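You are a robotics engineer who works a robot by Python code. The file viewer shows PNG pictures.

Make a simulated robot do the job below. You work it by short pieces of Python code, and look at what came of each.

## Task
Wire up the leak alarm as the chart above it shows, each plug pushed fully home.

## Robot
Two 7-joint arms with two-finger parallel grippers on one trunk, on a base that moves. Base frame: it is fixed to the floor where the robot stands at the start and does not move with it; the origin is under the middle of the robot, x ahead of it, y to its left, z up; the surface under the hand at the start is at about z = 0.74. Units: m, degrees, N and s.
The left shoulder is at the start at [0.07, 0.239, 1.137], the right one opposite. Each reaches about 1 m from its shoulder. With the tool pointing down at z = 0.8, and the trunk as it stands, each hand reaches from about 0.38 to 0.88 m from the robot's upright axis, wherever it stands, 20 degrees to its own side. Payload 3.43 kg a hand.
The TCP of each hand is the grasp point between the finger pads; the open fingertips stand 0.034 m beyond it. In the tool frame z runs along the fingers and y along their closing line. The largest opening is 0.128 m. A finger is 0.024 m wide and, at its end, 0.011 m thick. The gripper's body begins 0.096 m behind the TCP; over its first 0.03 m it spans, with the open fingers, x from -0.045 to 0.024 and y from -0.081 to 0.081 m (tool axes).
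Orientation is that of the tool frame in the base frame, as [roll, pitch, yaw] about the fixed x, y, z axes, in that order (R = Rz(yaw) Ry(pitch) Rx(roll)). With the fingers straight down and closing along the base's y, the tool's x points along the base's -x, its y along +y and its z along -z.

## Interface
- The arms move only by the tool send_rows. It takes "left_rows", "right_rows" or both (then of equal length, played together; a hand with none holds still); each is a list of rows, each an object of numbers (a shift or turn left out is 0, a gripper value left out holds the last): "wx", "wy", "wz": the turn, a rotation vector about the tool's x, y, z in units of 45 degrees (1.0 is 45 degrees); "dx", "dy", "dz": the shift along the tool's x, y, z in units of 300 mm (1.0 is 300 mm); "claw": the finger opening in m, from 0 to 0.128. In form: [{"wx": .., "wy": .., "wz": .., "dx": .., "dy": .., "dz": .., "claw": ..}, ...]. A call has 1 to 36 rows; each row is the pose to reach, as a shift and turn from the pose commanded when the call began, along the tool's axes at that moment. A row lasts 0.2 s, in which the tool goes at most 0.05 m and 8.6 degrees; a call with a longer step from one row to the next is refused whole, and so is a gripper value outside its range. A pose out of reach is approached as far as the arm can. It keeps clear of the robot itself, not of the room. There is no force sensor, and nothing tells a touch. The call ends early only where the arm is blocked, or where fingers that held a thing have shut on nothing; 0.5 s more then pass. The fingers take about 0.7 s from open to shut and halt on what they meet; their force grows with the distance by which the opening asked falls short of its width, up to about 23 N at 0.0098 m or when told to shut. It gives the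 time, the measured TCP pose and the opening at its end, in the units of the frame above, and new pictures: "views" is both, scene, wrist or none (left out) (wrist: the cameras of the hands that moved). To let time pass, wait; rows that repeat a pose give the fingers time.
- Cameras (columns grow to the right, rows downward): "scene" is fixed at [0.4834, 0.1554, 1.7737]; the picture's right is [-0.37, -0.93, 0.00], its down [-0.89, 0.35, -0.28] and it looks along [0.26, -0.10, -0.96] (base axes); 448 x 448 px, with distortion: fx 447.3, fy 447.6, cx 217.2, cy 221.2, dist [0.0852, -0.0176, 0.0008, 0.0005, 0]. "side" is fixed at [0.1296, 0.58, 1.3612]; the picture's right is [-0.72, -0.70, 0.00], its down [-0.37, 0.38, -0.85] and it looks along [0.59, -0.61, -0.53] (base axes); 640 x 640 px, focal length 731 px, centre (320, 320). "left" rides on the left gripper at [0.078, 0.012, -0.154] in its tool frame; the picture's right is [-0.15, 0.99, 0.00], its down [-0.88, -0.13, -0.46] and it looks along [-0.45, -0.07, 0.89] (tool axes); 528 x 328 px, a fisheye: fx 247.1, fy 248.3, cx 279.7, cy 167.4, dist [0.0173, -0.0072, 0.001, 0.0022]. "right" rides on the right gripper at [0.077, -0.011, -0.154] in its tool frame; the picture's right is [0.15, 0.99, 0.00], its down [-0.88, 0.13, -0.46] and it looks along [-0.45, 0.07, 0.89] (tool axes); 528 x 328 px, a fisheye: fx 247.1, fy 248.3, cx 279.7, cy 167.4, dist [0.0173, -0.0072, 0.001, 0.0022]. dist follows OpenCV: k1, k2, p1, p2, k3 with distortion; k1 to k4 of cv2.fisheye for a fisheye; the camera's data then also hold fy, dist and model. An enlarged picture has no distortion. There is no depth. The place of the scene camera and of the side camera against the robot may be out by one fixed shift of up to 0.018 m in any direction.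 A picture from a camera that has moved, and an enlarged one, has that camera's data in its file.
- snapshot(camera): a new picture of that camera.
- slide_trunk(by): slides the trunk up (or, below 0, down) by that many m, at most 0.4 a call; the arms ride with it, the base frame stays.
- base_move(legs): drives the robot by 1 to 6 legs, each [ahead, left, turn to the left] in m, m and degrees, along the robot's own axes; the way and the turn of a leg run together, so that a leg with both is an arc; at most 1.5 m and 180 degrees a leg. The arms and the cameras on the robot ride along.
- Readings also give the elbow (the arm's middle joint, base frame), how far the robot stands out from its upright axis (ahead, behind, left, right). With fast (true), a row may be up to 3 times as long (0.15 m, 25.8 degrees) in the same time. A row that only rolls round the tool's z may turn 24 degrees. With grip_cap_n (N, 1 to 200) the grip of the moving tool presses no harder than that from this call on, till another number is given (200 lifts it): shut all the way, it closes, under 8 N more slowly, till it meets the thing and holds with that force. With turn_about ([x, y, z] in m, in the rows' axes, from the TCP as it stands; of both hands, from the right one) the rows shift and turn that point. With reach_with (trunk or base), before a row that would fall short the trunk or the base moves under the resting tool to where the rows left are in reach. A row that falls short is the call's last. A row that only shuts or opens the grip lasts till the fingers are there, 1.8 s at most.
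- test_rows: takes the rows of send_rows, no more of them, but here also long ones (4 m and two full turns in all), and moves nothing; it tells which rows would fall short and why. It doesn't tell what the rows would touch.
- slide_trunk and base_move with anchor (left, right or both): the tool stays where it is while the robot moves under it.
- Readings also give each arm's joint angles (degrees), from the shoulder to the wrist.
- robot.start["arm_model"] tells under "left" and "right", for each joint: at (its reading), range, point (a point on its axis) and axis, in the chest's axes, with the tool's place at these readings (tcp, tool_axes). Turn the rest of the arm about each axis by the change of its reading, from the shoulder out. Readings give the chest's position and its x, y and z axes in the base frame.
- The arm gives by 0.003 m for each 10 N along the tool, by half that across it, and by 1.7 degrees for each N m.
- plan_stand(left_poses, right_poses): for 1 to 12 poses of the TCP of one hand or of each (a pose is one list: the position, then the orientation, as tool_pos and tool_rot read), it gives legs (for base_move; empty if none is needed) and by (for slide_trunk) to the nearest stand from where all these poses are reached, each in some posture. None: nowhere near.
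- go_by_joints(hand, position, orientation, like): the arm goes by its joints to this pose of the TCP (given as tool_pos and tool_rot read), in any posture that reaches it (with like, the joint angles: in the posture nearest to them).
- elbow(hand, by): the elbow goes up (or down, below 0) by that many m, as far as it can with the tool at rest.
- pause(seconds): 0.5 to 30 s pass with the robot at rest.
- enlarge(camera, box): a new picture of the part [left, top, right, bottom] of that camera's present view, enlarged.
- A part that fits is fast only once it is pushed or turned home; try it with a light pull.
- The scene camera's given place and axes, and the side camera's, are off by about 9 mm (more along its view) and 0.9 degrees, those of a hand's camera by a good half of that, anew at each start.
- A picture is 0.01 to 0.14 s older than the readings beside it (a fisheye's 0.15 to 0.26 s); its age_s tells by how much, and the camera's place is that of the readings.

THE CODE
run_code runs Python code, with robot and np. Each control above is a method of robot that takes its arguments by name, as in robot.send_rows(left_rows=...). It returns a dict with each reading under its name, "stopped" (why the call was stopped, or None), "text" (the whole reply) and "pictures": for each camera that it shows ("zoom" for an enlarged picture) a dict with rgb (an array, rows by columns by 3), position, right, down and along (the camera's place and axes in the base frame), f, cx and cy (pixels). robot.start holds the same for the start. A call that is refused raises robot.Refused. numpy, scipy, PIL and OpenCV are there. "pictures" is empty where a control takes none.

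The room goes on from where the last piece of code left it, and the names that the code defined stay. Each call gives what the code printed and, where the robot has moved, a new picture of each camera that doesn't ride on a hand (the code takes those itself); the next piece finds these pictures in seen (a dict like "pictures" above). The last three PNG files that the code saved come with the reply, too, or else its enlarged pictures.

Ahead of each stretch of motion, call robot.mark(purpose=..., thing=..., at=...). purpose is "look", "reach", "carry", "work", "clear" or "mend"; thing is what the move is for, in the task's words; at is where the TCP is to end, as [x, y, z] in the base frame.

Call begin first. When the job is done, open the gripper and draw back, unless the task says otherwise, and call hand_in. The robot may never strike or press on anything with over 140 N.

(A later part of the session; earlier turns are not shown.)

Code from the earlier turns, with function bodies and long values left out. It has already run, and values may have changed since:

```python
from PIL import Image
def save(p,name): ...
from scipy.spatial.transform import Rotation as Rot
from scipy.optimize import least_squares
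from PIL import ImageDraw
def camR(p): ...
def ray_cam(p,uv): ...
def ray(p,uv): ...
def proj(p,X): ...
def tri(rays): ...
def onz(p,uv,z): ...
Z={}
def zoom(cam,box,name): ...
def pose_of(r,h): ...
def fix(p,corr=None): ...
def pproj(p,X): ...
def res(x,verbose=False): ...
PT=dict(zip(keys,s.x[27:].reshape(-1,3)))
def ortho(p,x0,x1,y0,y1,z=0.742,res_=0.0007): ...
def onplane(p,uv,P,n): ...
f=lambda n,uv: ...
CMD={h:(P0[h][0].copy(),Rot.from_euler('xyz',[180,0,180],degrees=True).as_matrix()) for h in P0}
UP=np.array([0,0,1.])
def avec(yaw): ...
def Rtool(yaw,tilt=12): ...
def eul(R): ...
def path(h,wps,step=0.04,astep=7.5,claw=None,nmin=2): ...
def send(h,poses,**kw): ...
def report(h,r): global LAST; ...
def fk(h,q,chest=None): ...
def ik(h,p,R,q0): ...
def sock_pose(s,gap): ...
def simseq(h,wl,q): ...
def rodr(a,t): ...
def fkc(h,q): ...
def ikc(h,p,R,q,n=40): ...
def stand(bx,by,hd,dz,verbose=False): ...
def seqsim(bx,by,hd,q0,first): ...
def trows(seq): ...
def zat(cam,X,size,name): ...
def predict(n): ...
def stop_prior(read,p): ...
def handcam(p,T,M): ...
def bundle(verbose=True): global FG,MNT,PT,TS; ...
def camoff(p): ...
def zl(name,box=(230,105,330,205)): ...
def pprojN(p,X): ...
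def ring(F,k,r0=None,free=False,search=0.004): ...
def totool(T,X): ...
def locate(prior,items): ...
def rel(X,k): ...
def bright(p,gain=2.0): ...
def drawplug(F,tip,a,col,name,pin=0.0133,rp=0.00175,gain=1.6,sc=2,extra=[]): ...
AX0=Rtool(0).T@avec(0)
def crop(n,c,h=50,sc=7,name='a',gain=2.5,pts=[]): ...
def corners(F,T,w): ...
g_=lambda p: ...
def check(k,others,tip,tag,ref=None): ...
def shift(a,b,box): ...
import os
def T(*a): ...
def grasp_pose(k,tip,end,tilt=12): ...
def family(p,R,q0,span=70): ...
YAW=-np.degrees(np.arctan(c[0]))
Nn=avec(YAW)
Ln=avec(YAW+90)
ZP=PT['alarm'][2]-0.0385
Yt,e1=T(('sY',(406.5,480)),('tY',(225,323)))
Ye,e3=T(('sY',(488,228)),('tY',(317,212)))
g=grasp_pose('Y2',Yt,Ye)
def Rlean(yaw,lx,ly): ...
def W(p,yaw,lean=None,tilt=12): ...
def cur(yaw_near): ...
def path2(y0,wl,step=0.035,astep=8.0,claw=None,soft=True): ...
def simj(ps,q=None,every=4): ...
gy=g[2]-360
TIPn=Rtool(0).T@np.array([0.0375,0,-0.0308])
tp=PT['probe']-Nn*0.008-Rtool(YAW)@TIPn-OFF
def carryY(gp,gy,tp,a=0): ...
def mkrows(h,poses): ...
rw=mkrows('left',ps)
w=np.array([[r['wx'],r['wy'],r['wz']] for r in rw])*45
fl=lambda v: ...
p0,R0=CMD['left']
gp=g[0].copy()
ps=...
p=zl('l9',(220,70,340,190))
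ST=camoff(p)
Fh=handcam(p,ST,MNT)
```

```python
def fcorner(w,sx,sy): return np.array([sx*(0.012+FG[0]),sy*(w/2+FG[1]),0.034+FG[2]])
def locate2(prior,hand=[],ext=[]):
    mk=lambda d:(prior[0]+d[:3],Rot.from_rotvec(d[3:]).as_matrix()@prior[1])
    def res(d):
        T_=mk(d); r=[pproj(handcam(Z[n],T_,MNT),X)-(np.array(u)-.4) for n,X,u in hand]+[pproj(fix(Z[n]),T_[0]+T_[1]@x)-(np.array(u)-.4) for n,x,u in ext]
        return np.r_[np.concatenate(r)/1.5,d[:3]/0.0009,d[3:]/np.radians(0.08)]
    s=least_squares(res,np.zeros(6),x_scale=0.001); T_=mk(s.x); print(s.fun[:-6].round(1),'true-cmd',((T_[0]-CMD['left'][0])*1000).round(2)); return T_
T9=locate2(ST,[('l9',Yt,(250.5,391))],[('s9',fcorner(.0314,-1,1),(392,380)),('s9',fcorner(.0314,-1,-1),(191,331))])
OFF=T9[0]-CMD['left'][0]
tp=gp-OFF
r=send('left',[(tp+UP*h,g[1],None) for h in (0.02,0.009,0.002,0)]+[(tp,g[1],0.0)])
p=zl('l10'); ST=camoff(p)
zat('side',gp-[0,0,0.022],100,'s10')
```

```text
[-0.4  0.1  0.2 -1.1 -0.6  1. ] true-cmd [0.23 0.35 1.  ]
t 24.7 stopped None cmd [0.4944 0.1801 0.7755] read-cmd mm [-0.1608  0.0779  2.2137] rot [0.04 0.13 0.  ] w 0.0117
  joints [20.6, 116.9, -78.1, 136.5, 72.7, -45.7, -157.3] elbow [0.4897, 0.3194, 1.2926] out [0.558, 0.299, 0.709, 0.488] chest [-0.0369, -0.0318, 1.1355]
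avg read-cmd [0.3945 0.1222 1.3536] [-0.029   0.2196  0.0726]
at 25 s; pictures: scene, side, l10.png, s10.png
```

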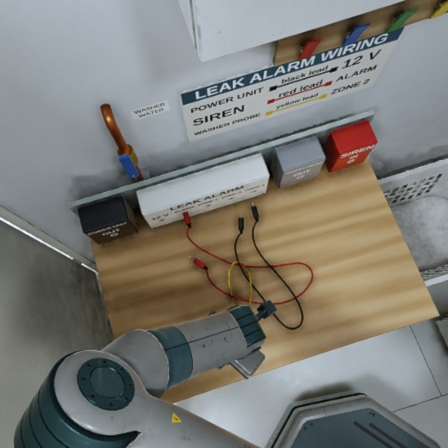

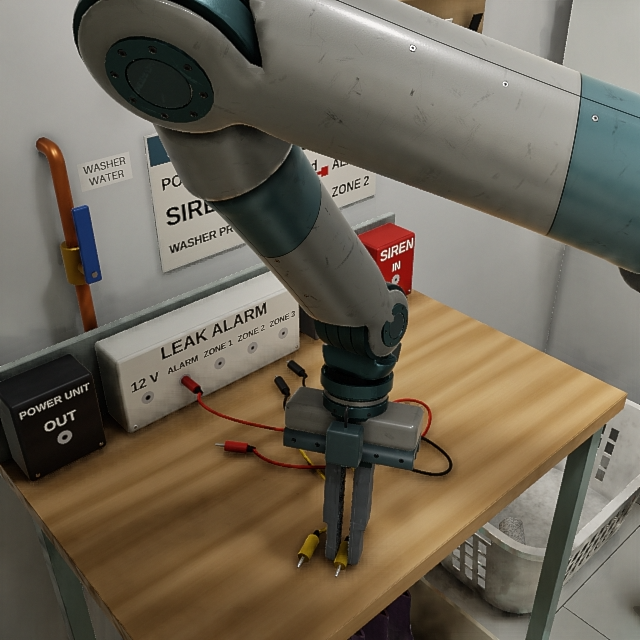

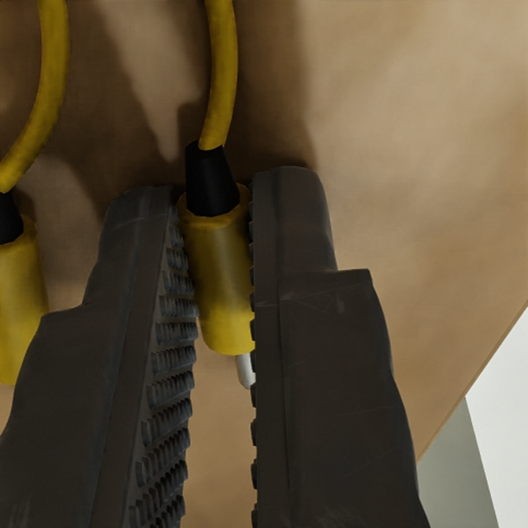

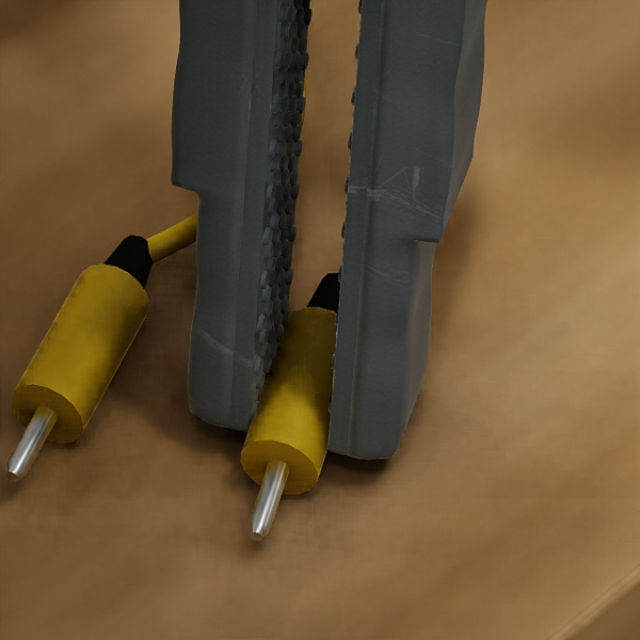

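```python
Y1t,_=T(('sY',(160.5,416)),('tY',(140,246.5))); Y1e,_=T(('sY',(283,190)),('tY',(242,147.5)))
T10=locate2(ST,[('l10',Yt,(250,389.5))],[('s10',fcorner(.0117,-1,1),(328,452)),('s10',fcorner(.0117,-1,-1),(247,432))])
def fitplug(T_,hand,ext,pin=0.014,x0=None):
    def pts(x):
        a=Rot.from_rotvec([0,x[3],0]).as_matrix()@AX0; a=a+[0,x[4],0]; return x[:3],a/np.linalg.norm(a)
    def res(x):
        t,a=pts(x); r=[]
        for n,s,u in hand+ext:
            F=handcam(Z[n],T_,MNT) if Z[n]['cam']=='left' else fix(Z[n])
            if s=='fronttop':
                th=np.linspace(0,2*np.pi,90)[:,None]; v=np.cross(a,[0,1,0]); C=t-a*pin+0.0065*(np.cos(th)*v+np.sin(th)*np.cross(v,a))
                r+=[pprojN(F,T_[0]+C@T_[1].T)[:,1].max()-(u-.4)]
            else: r+=list(pproj(F,T_[0]+T_[1]@(t-a*s))-(np.array(u)-.4))
        return np.r_[r,x[1]/0.0003,x[4]/0.005,x[3]/0.05]
    s=least_squares(res,np.r_[TIPn,0,0],x_scale=[.001,.001,.001,.01,.01]); t,a=pts(s.x)
    print('res',s.fun.round(1),'tip',t,'pitch up',np.degrees(np.arcsin((Rtool(0)@a)[2])).round(2),'tip world',T_[0]+T_[1]@t,'mid z',(T_[0]+T_[1]@(t-a*(pin+0.014)))[2]); return t,a
crop('l10',(210,170),45,7,'a',gain=3); crop('l10',(240,360),45,7,'b',gain=1.5)
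fitplug(TS[3],[('l3',0,(250.5,388)),('l3','fronttop',350.6),('l3',0.052,(202.4,139.3))],[('s3',0,(96,386.5))])
TIP,AX=fitplug(T10,[('l10','fronttop',355),('l10',0.052,(204.3,149.5))],[('s10',0,(258,536)),('s10',0.014,(277,468))])
```

```text
[ 2.3 -1.1  1.1 -0.3  1.3  0.6] true-cmd [1.   0.21 0.04]
res [ 0.1  0.2  0.4 -0.1 -0.1  0.3  0.3 -0.3 -0.2 -0.6] tip [-0.0308 -0.0001  0.0382] pitch up 1.76 tip world [0.7397 0.1464 0.7466] mid z 0.7458590543900087
res [ 1.2 -1.1 -0.8 -1.5  1.1  2.8 -0.7 -0.3 -0.6  0.4] tip [-0.0309 -0.0001  0.0379] pitch up -1.21 tip world [0.4777 0.2141 0.7449] mid z 0.7454803602127907
at 25 s; pictures: a.png, b.png
```

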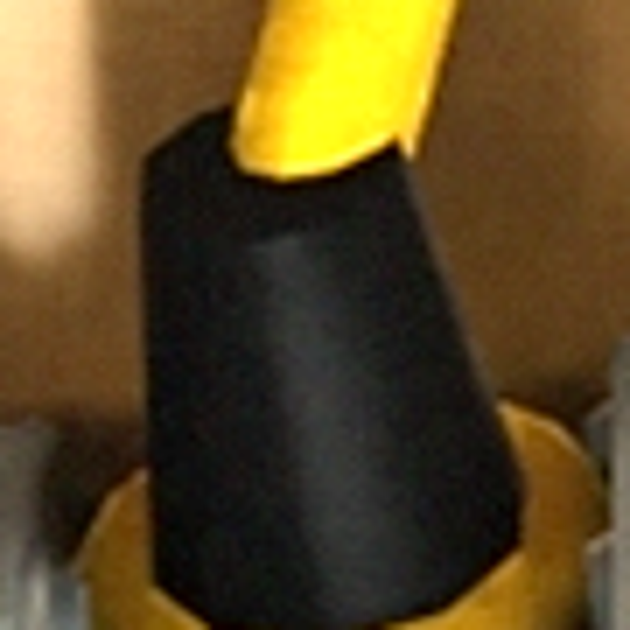

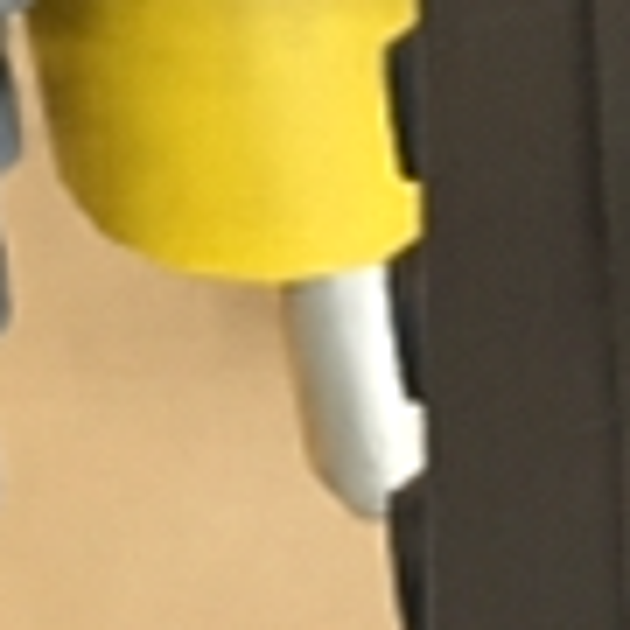

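```python
TILT=13.5; Rins=Rtool(YAW,TILT)
tp=PT['probe']-Nn*0.007-Rins@TIP
p0=CMD['left'][0]
wl=[W(p0+[0.0,-0.010,0.04],gy+18,(-5,10.5)),W([0.515,0.08,0.89],-170,(-6,6)),W([0.56,-0.05,0.90],-118,(-2,5)),W([0.645,-0.125,0.872],-65,(6,3)),W(tp-Nn*0.025+UP*0.006,YAW-8,(12.5,-0.5)),W(tp,YAW,tilt=TILT)]
ps=path2(gy,wl); print(len(ps)); t_=robot.test_rows(left_rows=mkrows('left',ps+[(tp+Nn*0.03,Rins,None)]))['text']; print(t_)
if t_.startswith('every'):
    robot.mark(purpose='carry',thing='plug of the yellow lead to the WASHER PROBE socket',at=fl(tp))
    r=send('left',ps)
    p=zl('l11'); ST=camoff(p); zl('l11_b',(170,110,400,280))
    zat('side',PT['probe']-Nn*0.03,80,'s11')
```

```text
33
every row is in reach
t 31.8 stopped None cmd [ 0.7499 -0.1326  0.8138] read-cmd mm [-2.1355  0.3318  0.3626] rot [ 0.22  0.29 -0.05] w 0.0117
  joints [29.3, 69.3, -26.4, 102.7, 60.6, -93.9, 70.6] elbow [0.5797, 0.1907, 1.0077] out [0.588, 0.299, 0.717, 0.489] chest [-0.0362, -0.0324, 1.1365]
avg read-cmd [-1.7408  0.4417  0.1969] [ 0.2022  0.2139 -0.0531]
at 32 s; pictures: scene, side, l11.png, l11_b.png, s11.png
```

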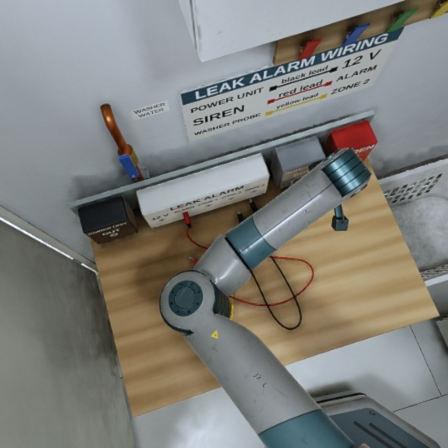

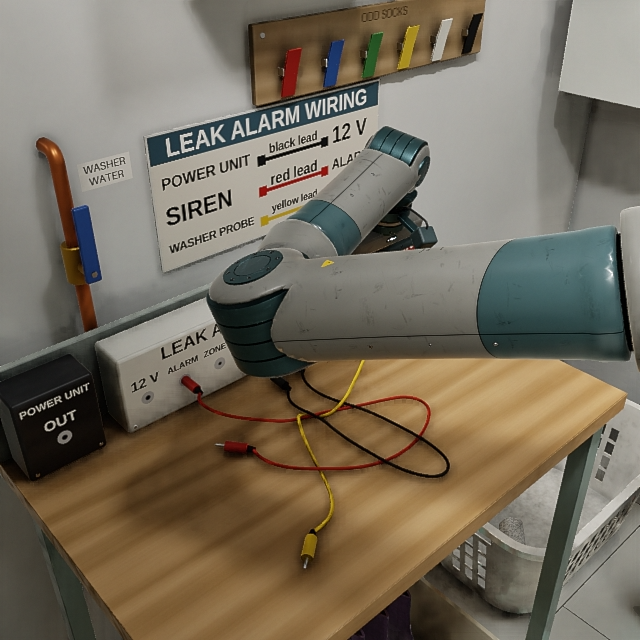

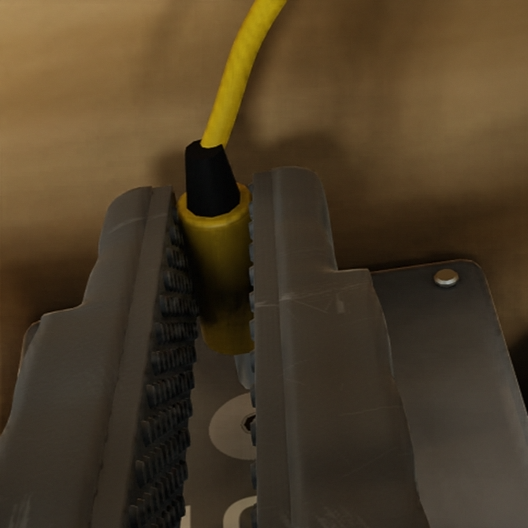

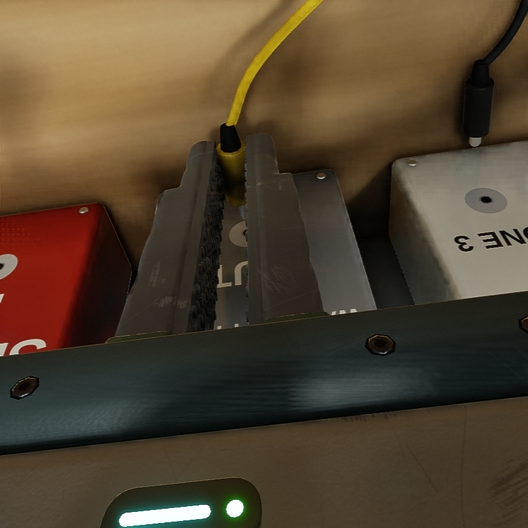

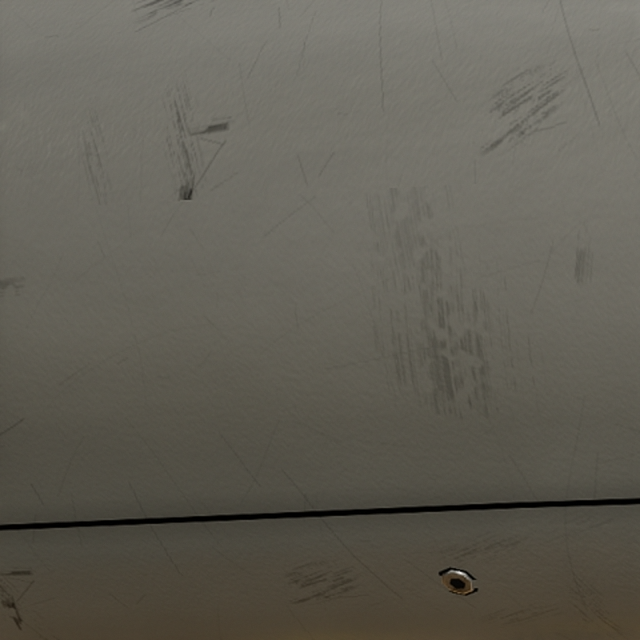

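```python
def check(k,others,tip,tag,ref=None,side=True):
    p=zl('h_'+tag); st=camoff(p); items=[('h_'+tag,k)]
    for o in others: zat('left',PT[o],90,'h_'+o); items.append(('h_'+o,o))
    T_,O=locate(st,items); global REL; REL=rel(T_[0]+T_[1]@tip,k); a=T_[1]@AX
    print('tip rel socket (n,left,up)',REL,'axis left,up deg',np.degrees([a@Ln,a[2]]).round(2))
    a=bright(p,2.0)[60:500,100:400]; rm=['h_'+tag]+['h_'+o for o in others]
    if ref: a=np.concatenate([bright(Z[ref],2.0)[60:500,100:400],a],1)
    if side:
        zat('side',PT[k]-Nn*0.02,80,'s_'+tag); a=np.concatenate([a,bright(Z['s_'+tag],1.7)[100:540,100:540]],1); rm.append('s_'+tag)
    for f in rm: os.remove(f+'.png')
    I=Image.fromarray(a); I.resize((int(I.width*1.3),int(I.height*1.3)),Image.BICUBIC).save('chk.png')
    return T_
T11=check('probe',['z3','z2','siren'],TIP,'11','l10',side=False)
drawplug(handcam(Z['h_11'],T11,MNT),T11[0]+T11[1]@TIP,T11[1]@AX,'cyan','b',pin=0.014,extra=[PT['probe']])
zat('right',PT['probe']-Nn*0.02,60,'r11')
```

```text
avg read-cmd [-1.7408  0.4417  0.1969] [ 0.2022  0.2139 -0.0531]
[('probe', 49), ('z3', 89), ('z2', 90), ('siren', 76)] [ 0.4 -0.   0.6 -0.1 -0.8  0.3 -0.2 -0.2] shift [ 0.58 -0.29 -0.81] true-cmd [-1.16  0.16 -0.61] [ 0.19  0.22 -0.14]
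tip rel socket (n,left,up) [-8.29  0.07 -0.77] axis left,up deg [-0.32  0.06]
at 32 s; pictures: chk.png, b.png, r11.png
```

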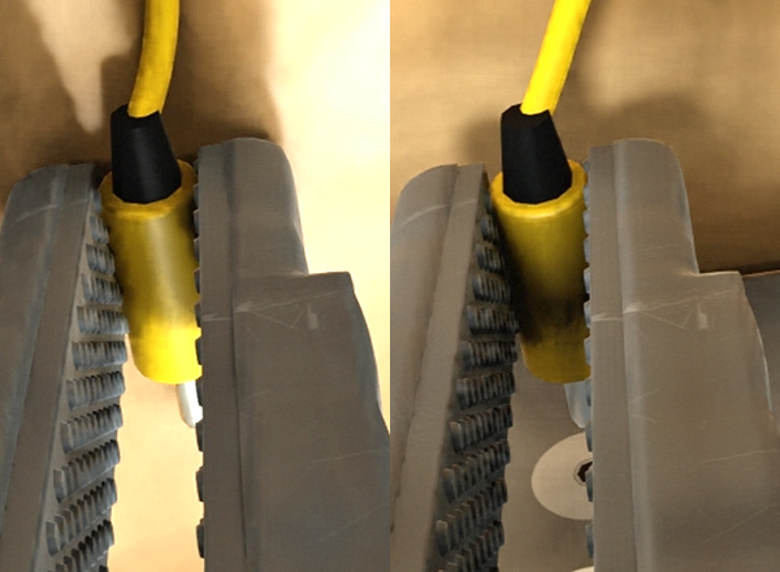

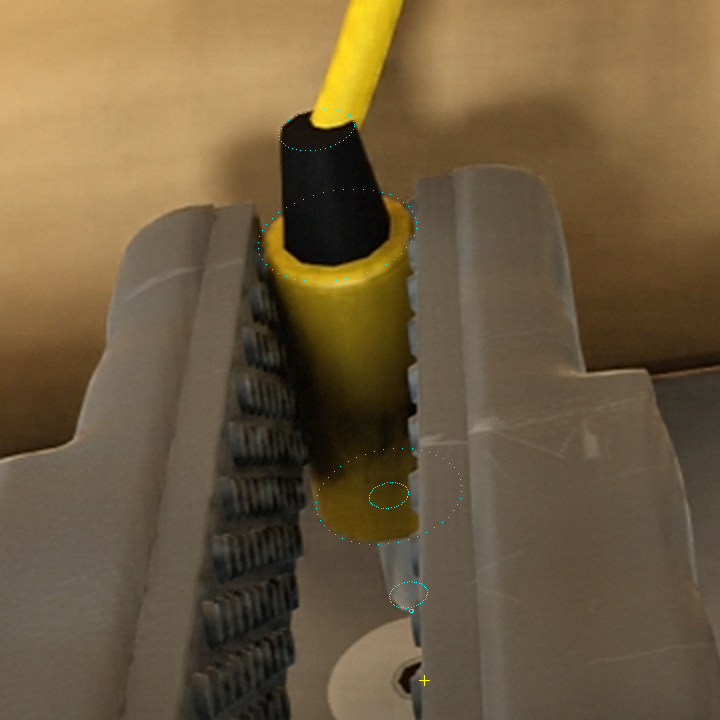

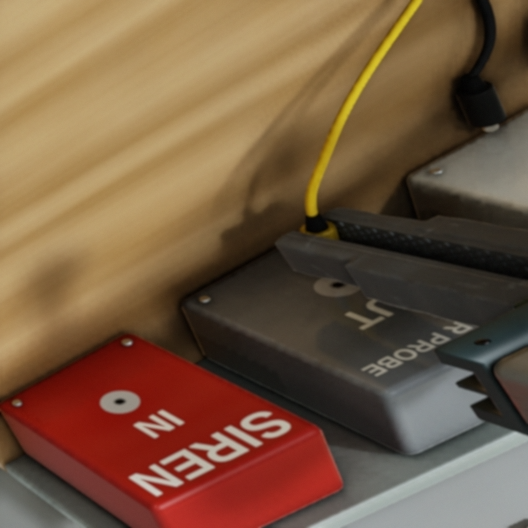

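```python
def enter(depth=0.005):
    p0,R0=CMD['left']; c=-(Ln*REL[1]+UP*REL[2])/1000; d=depth-REL[0]/1000
    return send('left',[(p0+Nn*d*s+c,R0,None) for s in (0.25,0.5,0.75,0.96,1.0)])
robot.mark(purpose='work',thing='push the yellow plug into the WASHER PROBE socket',at=fl(CMD['left'][0]+Nn*0.022))
enter()
T12=check('probe',['z3','z2','siren'],TIP,'12','h_11',side=False)
```

```text
t 33.2 stopped None cmd [ 0.7632 -0.1337  0.8146] read-cmd mm [-1.8864  0.4536  0.7926] rot [ 0.22  0.38 -0.15] w 0.0117
  joints [30.9, 68.5, -26.7, 99.8, 60.3, -94.2, 68.3] elbow [0.5836, 0.185, 1.0028] out [0.597, 0.299, 0.713, 0.489] chest [-0.0359, -0.032, 1.1368]
avg read-cmd [-1.664   0.5248  0.8502] [ 0.2195  0.4483 -0.0628]
[('probe', 36), ('z3', 90), ('z2', 86), ('siren', 60)] [ 0.1 -0.   0.3  0.1 -0.4  0.1 -0.2 -0.5] shift [-0.2  -0.29 -0.66] true-cmd [-1.87  0.23  0.19] [ 0.23  0.45 -0.13]
tip rel socket (n,left,up) [4.17 0.05 0.64] axis left,up deg [-0.31 -0.18]
at 33 s; pictures: scene, side, chk.png
```

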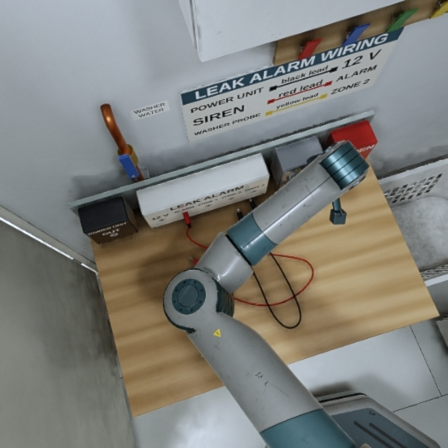

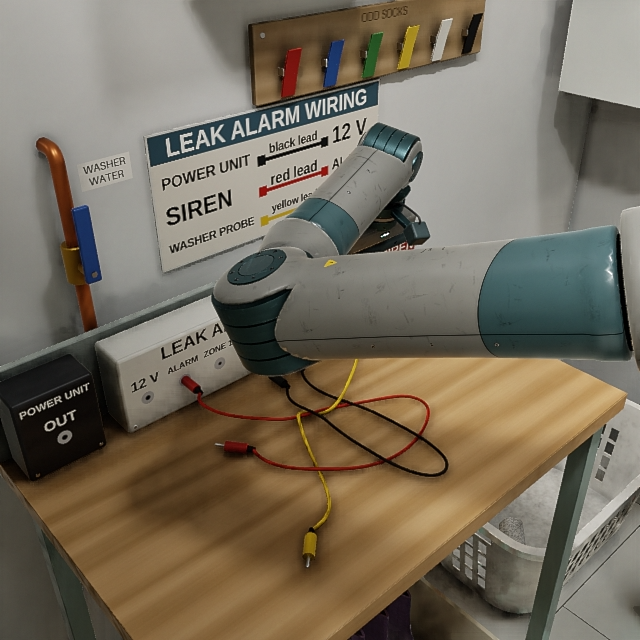

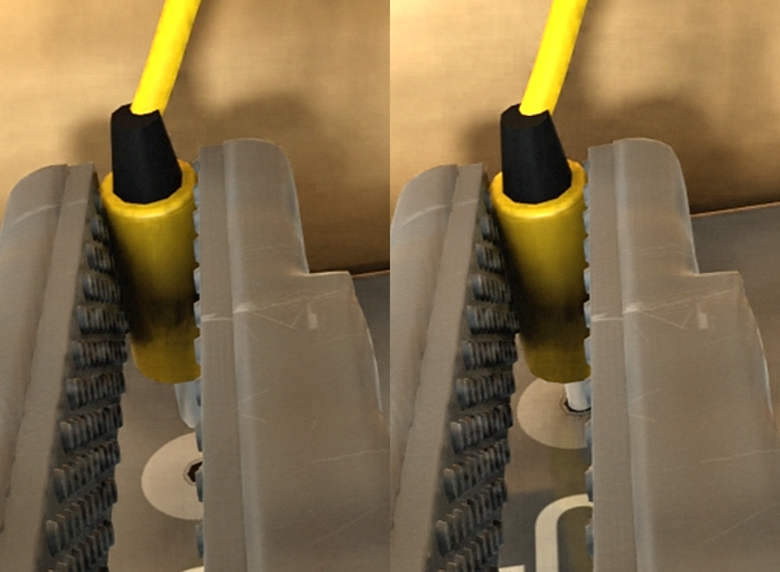

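```python
def home(d):
    p0,R0=CMD['left']; return send('left',[(p0+Nn*d*s,R0,None) for s in (0.27,0.54,0.78,0.94,1.0)])
def tug(d):
    p0,R0=CMD['left']; return send('left',[(p0-Nn*d*s,R0,None) for s in (0.5,0.9,1.0)])
home(0.0152)
T13=check('probe',['z3','z2','siren'],TIP,'13','h_11',side=False)
crop('h_13',(240,355),50,6,'a',gain=3.5)
```

```text
t 34.4 stopped None cmd [ 0.7783 -0.1347  0.8146] read-cmd mm [-7.9473  1.4424  0.4926] rot [ 0.37  1.08 -0.13] w 0.0117
  joints [32.4, 67.5, -27.0, 96.9, 60.4, -94.6, 65.9] elbow [0.586, 0.1766, 1.004] out [0.604, 0.299, 0.708, 0.49] chest [-0.0389, -0.0307, 1.137]
avg read-cmd [-7.5683  0.5306  0.5244] [ 0.4337  1.1258 -0.0975]
[('z3', 89), ('z2', 88), ('siren', 56)] [ 0.3  0.2 -0.3  0.1 -0.  -0.3] shift [ 0.77 -0.14 -0.09] true-cmd [-6.8   0.39  0.44] [ 0.45  1.12 -0.15]
tip rel socket (n,left,up) [14.08 -0.08  0.43] axis left,up deg [-0.33 -0.86]
at 34 s; pictures: scene, side, chk.png, a.png
```

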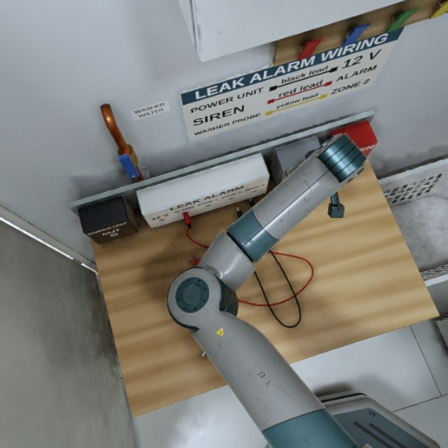

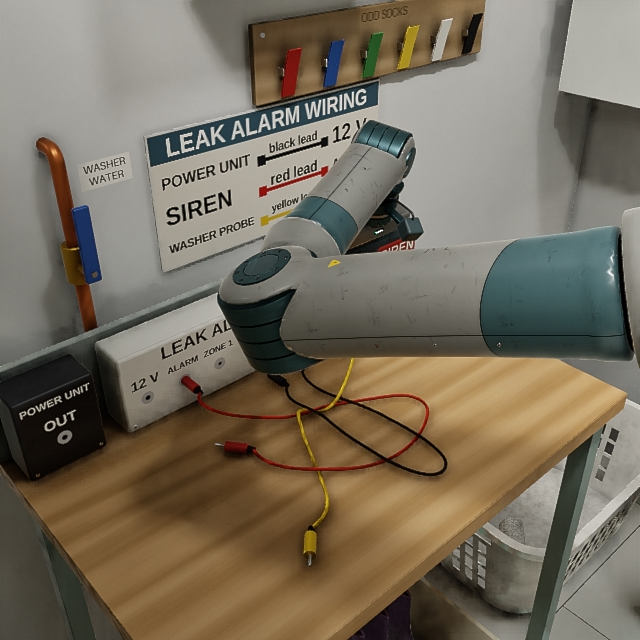

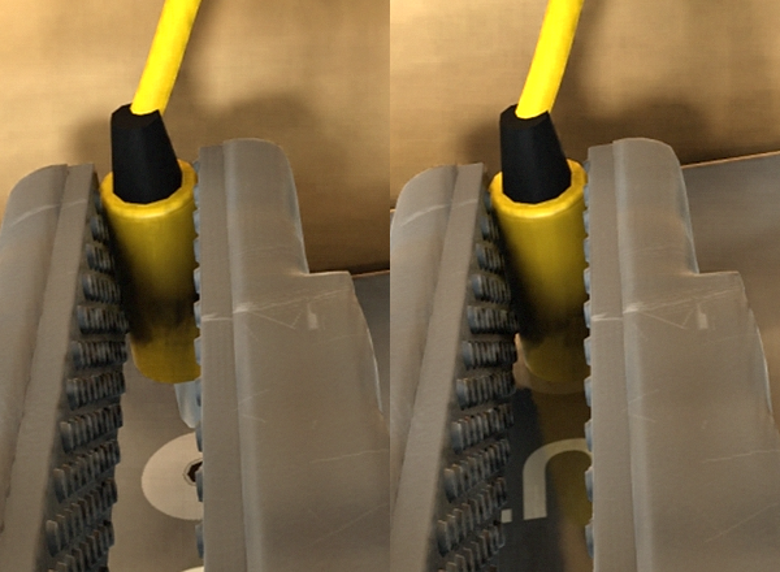

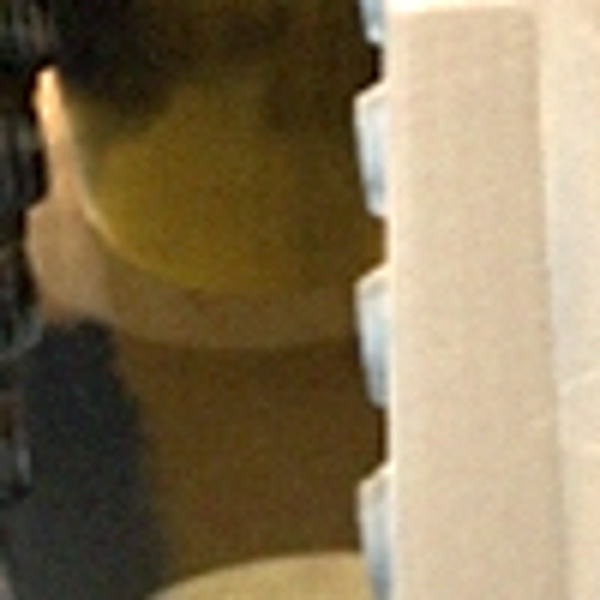

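```python
robot.mark(purpose='work',thing='light pull on the yellow plug in the WASHER PROBE socket',at=fl(CMD['left'][0]-Nn*0.007))
tug(0.007)
T14=check('probe',['z3','z2','siren'],TIP,'14','h_13',side=False)
zat('side',np.array([0.70,0.16,0.746]),80,'sR')
p=zoom('side',[170,340,470,590],'s_all'); os.remove('s_all.png'); ortho(p,0.42,0.82,-0.2,0.28,res_=0.0005).save('o.png')
```

```text
t 35.2 stopped None cmd [ 0.7714 -0.1342  0.8146] read-cmd mm [-1.3653  1.041  -0.0074] rot [ 0.13  0.39 -0.07] w 0.0117
  joints [31.7, 68.0, -26.8, 98.1, 59.9, -94.1, 66.8] elbow [0.5844, 0.1811, 1.0052] out [0.602, 0.299, 0.711, 0.488] chest [-0.0374, -0.0316, 1.1369]
avg read-cmd [-0.9677 -0.2006 -0.336 ] [ 0.1797  0.3883 -0.028 ]
[('z3', 90), ('z2', 90), ('siren', 64)] [-0.2  0.1  0.3  0.5  0.  -0.9] shift [0.79 0.21 0.42] true-cmd [-0.18  0.01  0.08] [ 0.29  0.37 -0.13]
tip rel socket (n,left,up) [14.1  -0.03  0.59] axis left,up deg [-0.31 -0.1 ]
at 35 s; pictures: scene, side, chk.png, sR.png, o.png
```

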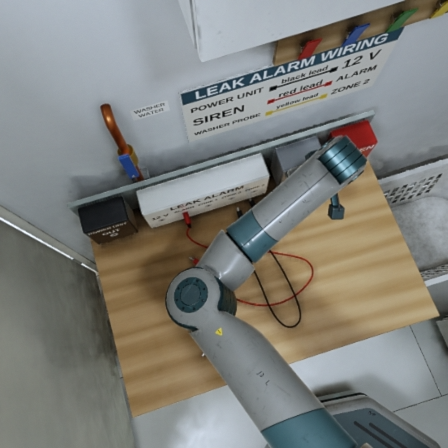

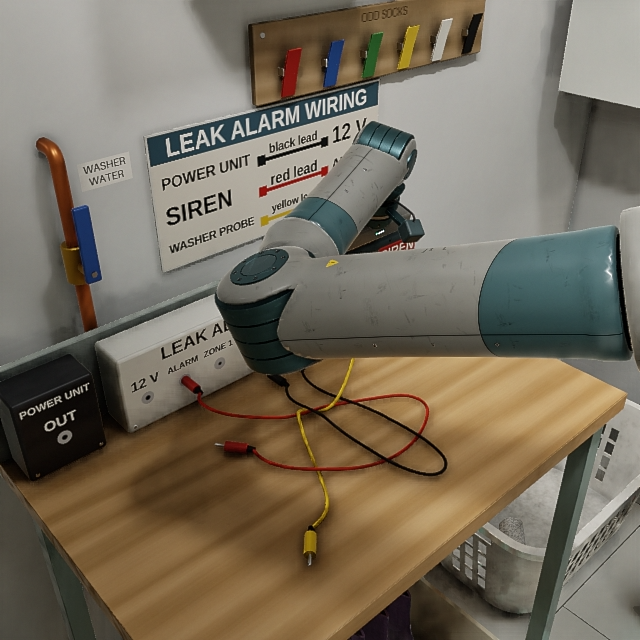

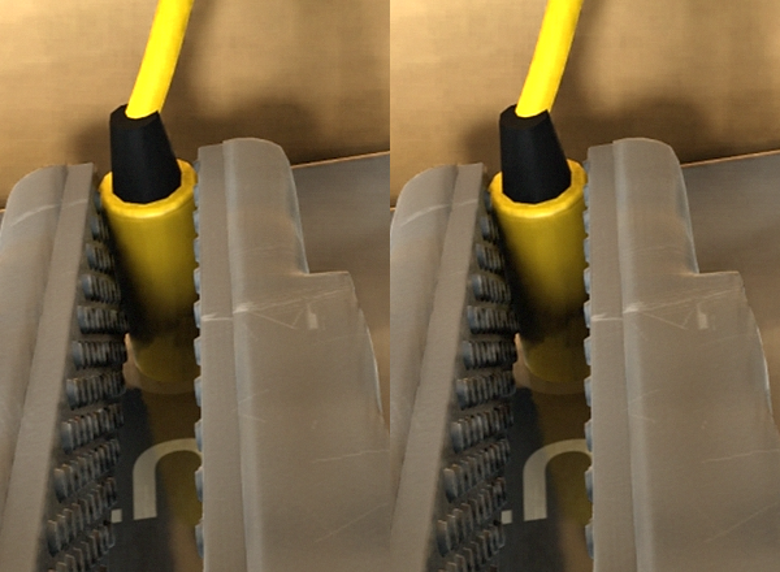

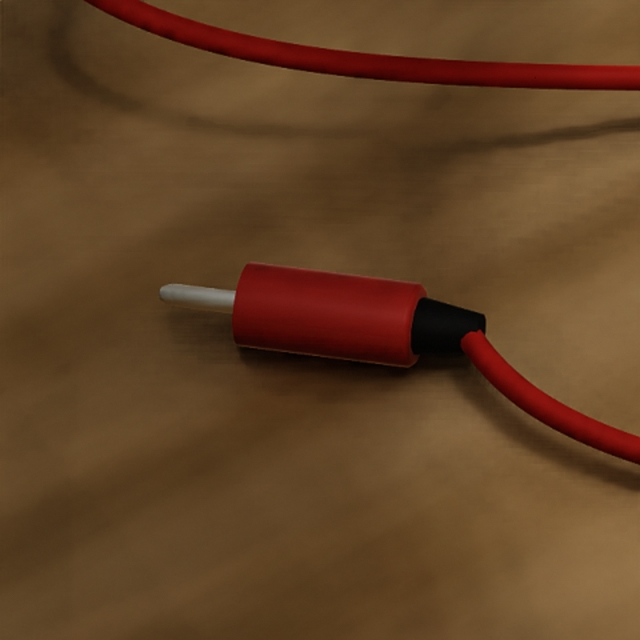

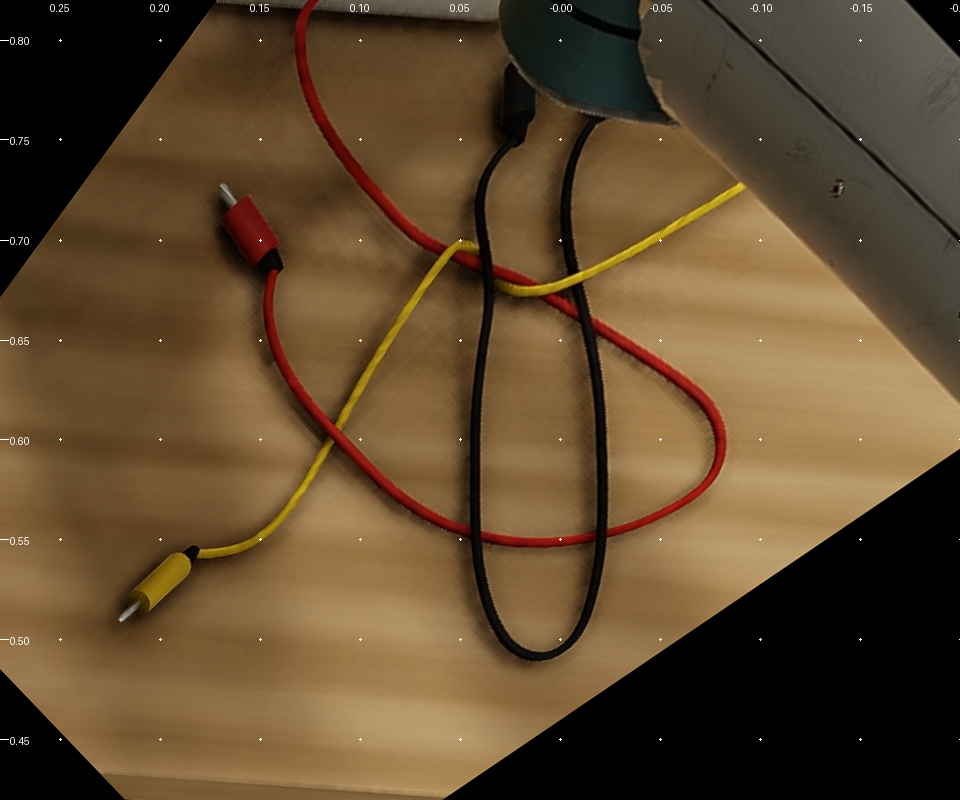

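```python
Rt=onz(fix(Z['sR']),(160,293),ZP); Re=onz(fix(Z['sR']),(483,333),ZP); g=grasp_pose('R2',Rt,Re); gp,gy=g[0],g[2]; print(gp,gy,np.linalg.norm(Rt-Re))
p0,R0=CMD['left']
ps=path2(-4,[W(p0-Nn*0.010+UP*0.026,YAW,tilt=TILT),W([0.72,0.0,0.865],15),W(gp+UP*0.045-Ln*0.012,gy-2),W(gp+UP*0.03,gy)]); print(len(ps))
q=simj(ps,every=3)
keep=CMD['left']; CMD['left']=(gp,g[1])
tp=PT['siren']-Nn*0.007-Rtool(YAW)@TIPn
def carryR(gp,gy,tp,tilt=12): return [W(gp+[-0.015,0.003,0.04],gy+6,(7,6)),W([0.56,0.18,0.84],62,(-5,4)),W([0.455,0.11,0.835],75,(-16,0)),W([0.435,-0.02,0.835],62,(-19,0)),W([0.48,-0.16,0.875],35,(-10,0)),W([0.60,-0.25,0.895],10,(2,0)),W(tp-Nn*0.03+UP*0.01,YAW,tilt=tilt-1),W(tp,YAW,tilt=tilt)]
ps2=path2(gy,carryR(gp,gy,tp)); CMD['left']=keep; print(len(ps2)); simj([(gp,g[1],None)]+ps2,q,3)
print(robot.test_rows(left_rows=mkrows('left',ps[1::2]+[(gp,g[1],None)]+ps2[1::2]+[(tp+Nn*0.03,Rtool(YAW),None)]))['text'])
```

```text
[0.6922 0.152  0.7765] 33.385765960144305 0.052250593457401726
13
0 [ 0.7662 -0.134   0.8304] [ 33.  68. -27.  99.  60. -96.  67.] [0.5846 0.1791 1.0075] 0.119
3 [ 0.7327 -0.0562  0.8621] [ 18.  84. -20. 109.  71. -89.  83.] [0.5701 0.2568 1.0915] 0.069
6 [0.7097 0.0403 0.8609] [ 10. 109. -37. 115.  84. -60.  97.] [0.5338 0.2857 1.2616] 0.099
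9 [0.6917 0.1315 0.827 ] [ 14. 116. -57. 117.  82. -45. 104.] [0.5083 0.2987 1.2979] 0.085
12 [0.6922 0.152  0.8065] [ 14. 115. -61. 115.  80. -43. 106.] [0.511  0.3001 1.2903] 0.08
29
0 [0.6922 0.152  0.7765] [ 13. 111. -62. 114.  76. -42. 109.] [0.5222 0.2988 1.2671] 0.079
3 [0.6414 0.1646 0.8302] [ 16. 120. -64. 119.  93. -42. 111.] [0.4871 0.3061 1.3242] 0.081
6 [0.5407 0.1771 0.8397] [ 18. 126. -72. 129. 101. -39. 122.] [0.4583 0.3121 1.356 ] 0.078
9 [0.4587 0.1177 0.8351] [ 15. 123. -67. 139. 102. -39. 141.] [0.478  0.3027 1.342 ] 0.074
12 [0.4368 0.0172 0.835 ] [ 10. 109. -44. 141.  99. -53. 154.] [0.533  0.2868 1.2616] 0.085
15 [ 0.4457 -0.0835  0.8478] [ 14.  79. -20. 137.  95. -90. 157.] [0.568  0.2497 1.0565] 0.068
18 [ 0.4882 -0.1722  0.8779] [  37.   60.  -27.  129.   88. -112.  143.] [0.5852 0.1316 0.9755] 0.129
21 [ 0.565  -0.2385  0.8929] [  48.   54.  -34.  115.   77. -117.  117.] [0.595  0.0642 0.9803] 0.165
24 [ 0.6572 -0.2532  0.8642] [  50.   55.  -39.  104.   64. -110.   88.] [0.5989 0.0677 0.9909] 0.158
27 [ 0.7326 -0.2569  0.8178] [  50.   55.  -42.   92.   57. -100.   74.] [0.5971 0.067  0.9859] 0.147
29 [ 0.7422 -0.2576  0.815 ] [ 50.  55. -43.  90.  56. -99.  72.] [0.5972 0.0646 0.9861] 0.144
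every row is in reach
at 35 s; pictures: scene, side
```

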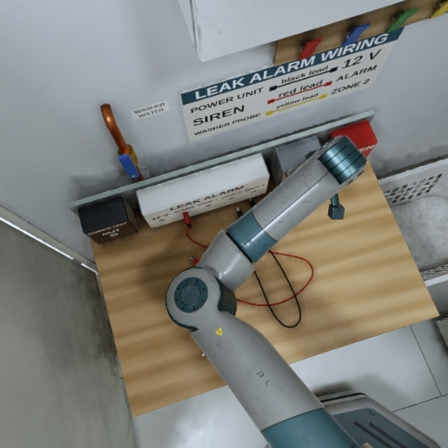

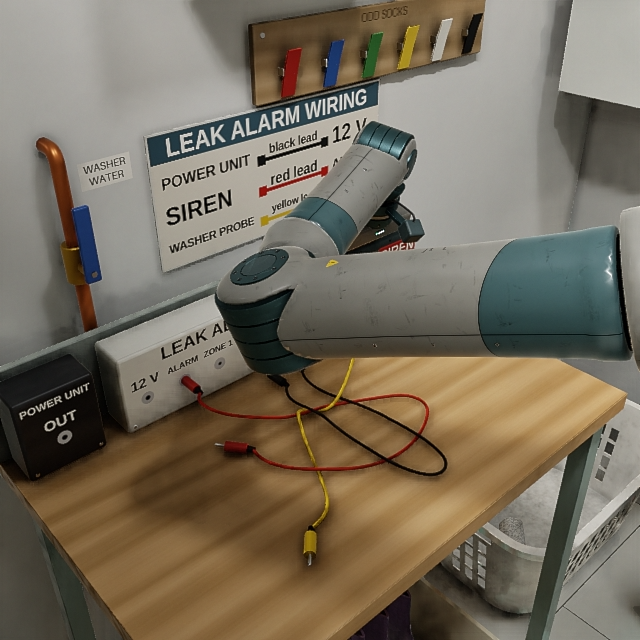

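```python
p0,R0=CMD['left']
robot.mark(purpose='clear',thing='yellow plug in the WASHER PROBE socket',at=fl(p0))
send('left',[(p0,R0,0.032)])
robot.mark(purpose='reach',thing='second plug of the red lead',at=fl(gp))
r=send('left',ps)
p=zl('l15',(220,70,340,190)); ST=camoff(p)
zat('side',gp-[0,0,0.012],90,'s15')
Fh=handcam(p,ST,MNT); print(pproj(Fh,Rt),pproj(Fh,Re))
for o in ['z1','z2','v12']: zat('left',PT[o],90,'h_'+o); os.remove('h_'+o+'.png')
T15,O=locate(ST,[('h_'+o,o) for o in ['z1','z2','v12']])
zat('side',PT['probe']-Nn*0.015,70,'sP')
```

```text
t 36.0 stopped None cmd [ 0.7714 -0.1342  0.8146] read-cmd mm [-1.8653  0.341   0.2926] rot [ 0.09 -0.11 -0.17] w 0.0316
  joints [31.3, 68.2, -26.7, 98.6, 59.7, -93.6, 67.2] elbow [0.5833, 0.1828, 1.0042] out [0.602, 0.299, 0.712, 0.489] chest [-0.0371, -0.0318, 1.1369]
t 38.9 stopped None cmd [0.6922 0.152  0.8065] read-cmd mm [ 0.1589  1.2613 -0.2844] rot [0.08 0.05 0.14] w 0.0316
  joints [18.2, 114.8, -63.5, 115.8, 79.7, -43.9, 106.0] elbow [0.5049, 0.309, 1.2808] out [0.558, 0.299, 0.728, 0.488] chest [-0.0375, -0.0307, 1.1372]
avg read-cmd [-0.2094  1.5372 -0.4931] [-0.0079  0.053   0.0831]
[242.6297 396.3858] [206.1553 207.0149]
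[('z1', 90), ('z2', 90)] [ 0.3  0.8 -0.9 -1. ] shift [-0.49 -3.17  1.63] true-cmd [-0.7  -1.64  1.13] [-0.03  0.02 -0.01]
at 39 s; pictures: scene, side, l15.png, s15.png, sP.png
```

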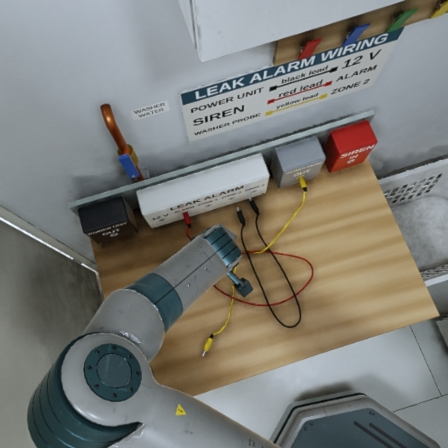

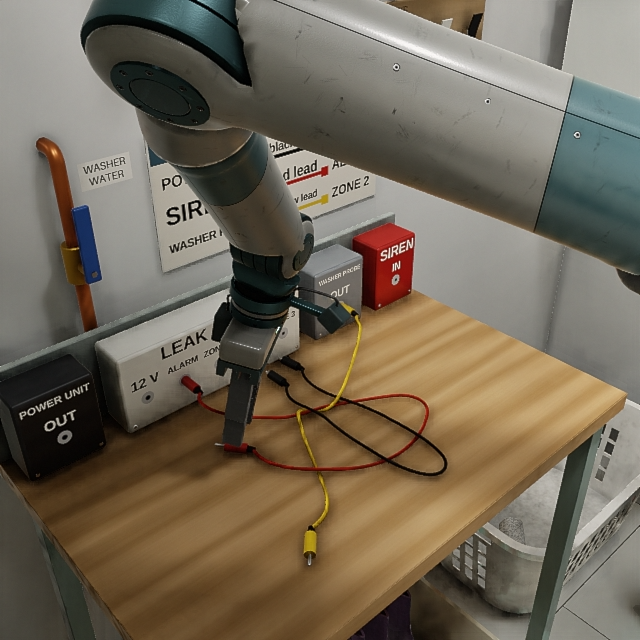

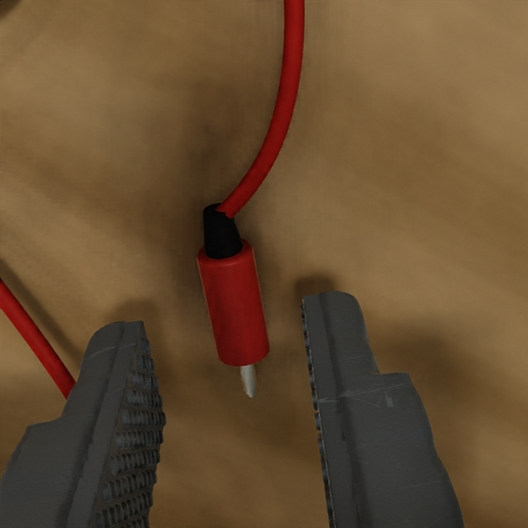

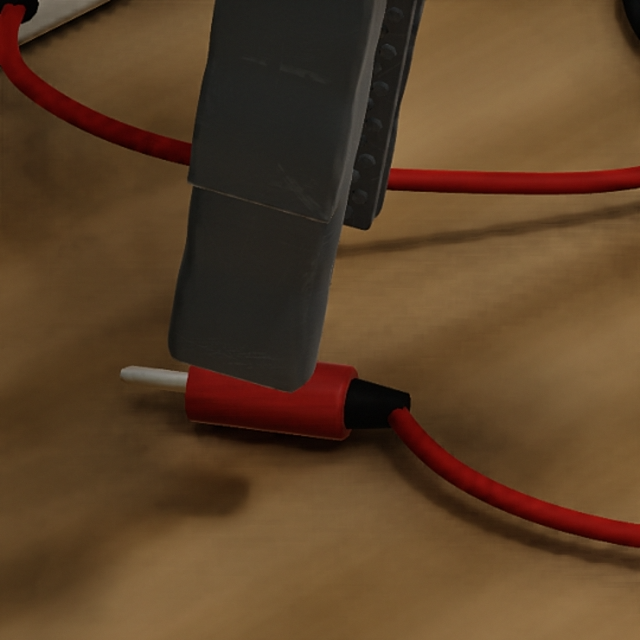

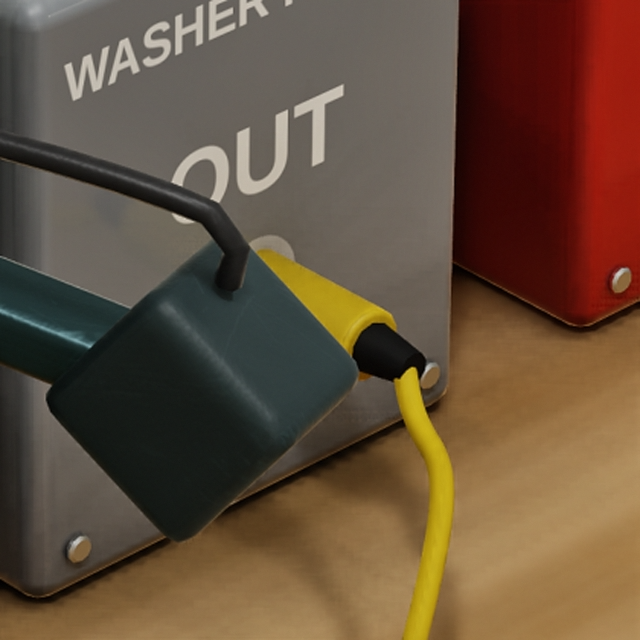

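```python
tp=gp-np.array([-0.0002,0.001,0])
r=send('left',[(tp+UP*h,g[1],None) for h in (0.02,0.009,0.002,0)]+[(tp,g[1],0.0)])
p=zl('l16'); ST=camoff(p)
zat('side',gp-[0,0,0.022],80,'s16')
for o in ['z1','z2','v12']: zat('left',PT[o],90,'h_'+o); os.remove('h_'+o+'.png')
T16,O=locate(ST,[('h_'+o,o) for o in ['z1','z2','v12']])
def plugcrop(n,name='a'):
    I=Image.fromarray(bright(Z[n],2.5)); a=I.crop((170,115,270,215)).resize((600,600),Image.BICUBIC); b=I.crop((190,310,290,410)).resize((600,600),Image.BICUBIC)
    J=Image.new('RGB',(1200,600)); J.paste(a,(0,0)); J.paste(b,(600,0)); d=ImageDraw.Draw(J)
    for ox,x0,y0 in [(0,170,115),(600,190,310)]:
        for k in range(0,100,10):
            d.line([(ox,k*6),(ox+8,k*6)],fill='cyan'); d.text((ox+10,k*6-4),str(y0+k),fill='cyan'); d.line([(ox+k*6,592),(ox+k*6,600)],fill='cyan'); d.text((ox+k*6-8,580),str(x0+k),fill='cyan')
    J.save(name+'.png')
plugcrop('l16')
```

```text
t 40.5 stopped None cmd [0.6924 0.151  0.7765] read-cmd mm [0.3589 0.3613 0.2156] rot [0.11 0.19 0.16] w 0.0119
  joints [17.2, 111.3, -64.5, 114.2, 75.9, -43.2, 108.8] elbow [0.5189, 0.3061, 1.2625] out [0.558, 0.299, 0.732, 0.488] chest [-0.0375, -0.0308, 1.1371]
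avg read-cmd [ 0.0086 -0.074  -0.4899] [0.0488 0.1979 0.1097]
[('z1', 51), ('z2', 90)] [ 0.1  0.3 -0.1 -0.2] shift [0.02 0.16 0.24] true-cmd [ 0.03  0.09 -0.25] [0.05 0.19 0.11]
at 41 s; pictures: scene, side, l16.png, s16.png, a.png
```

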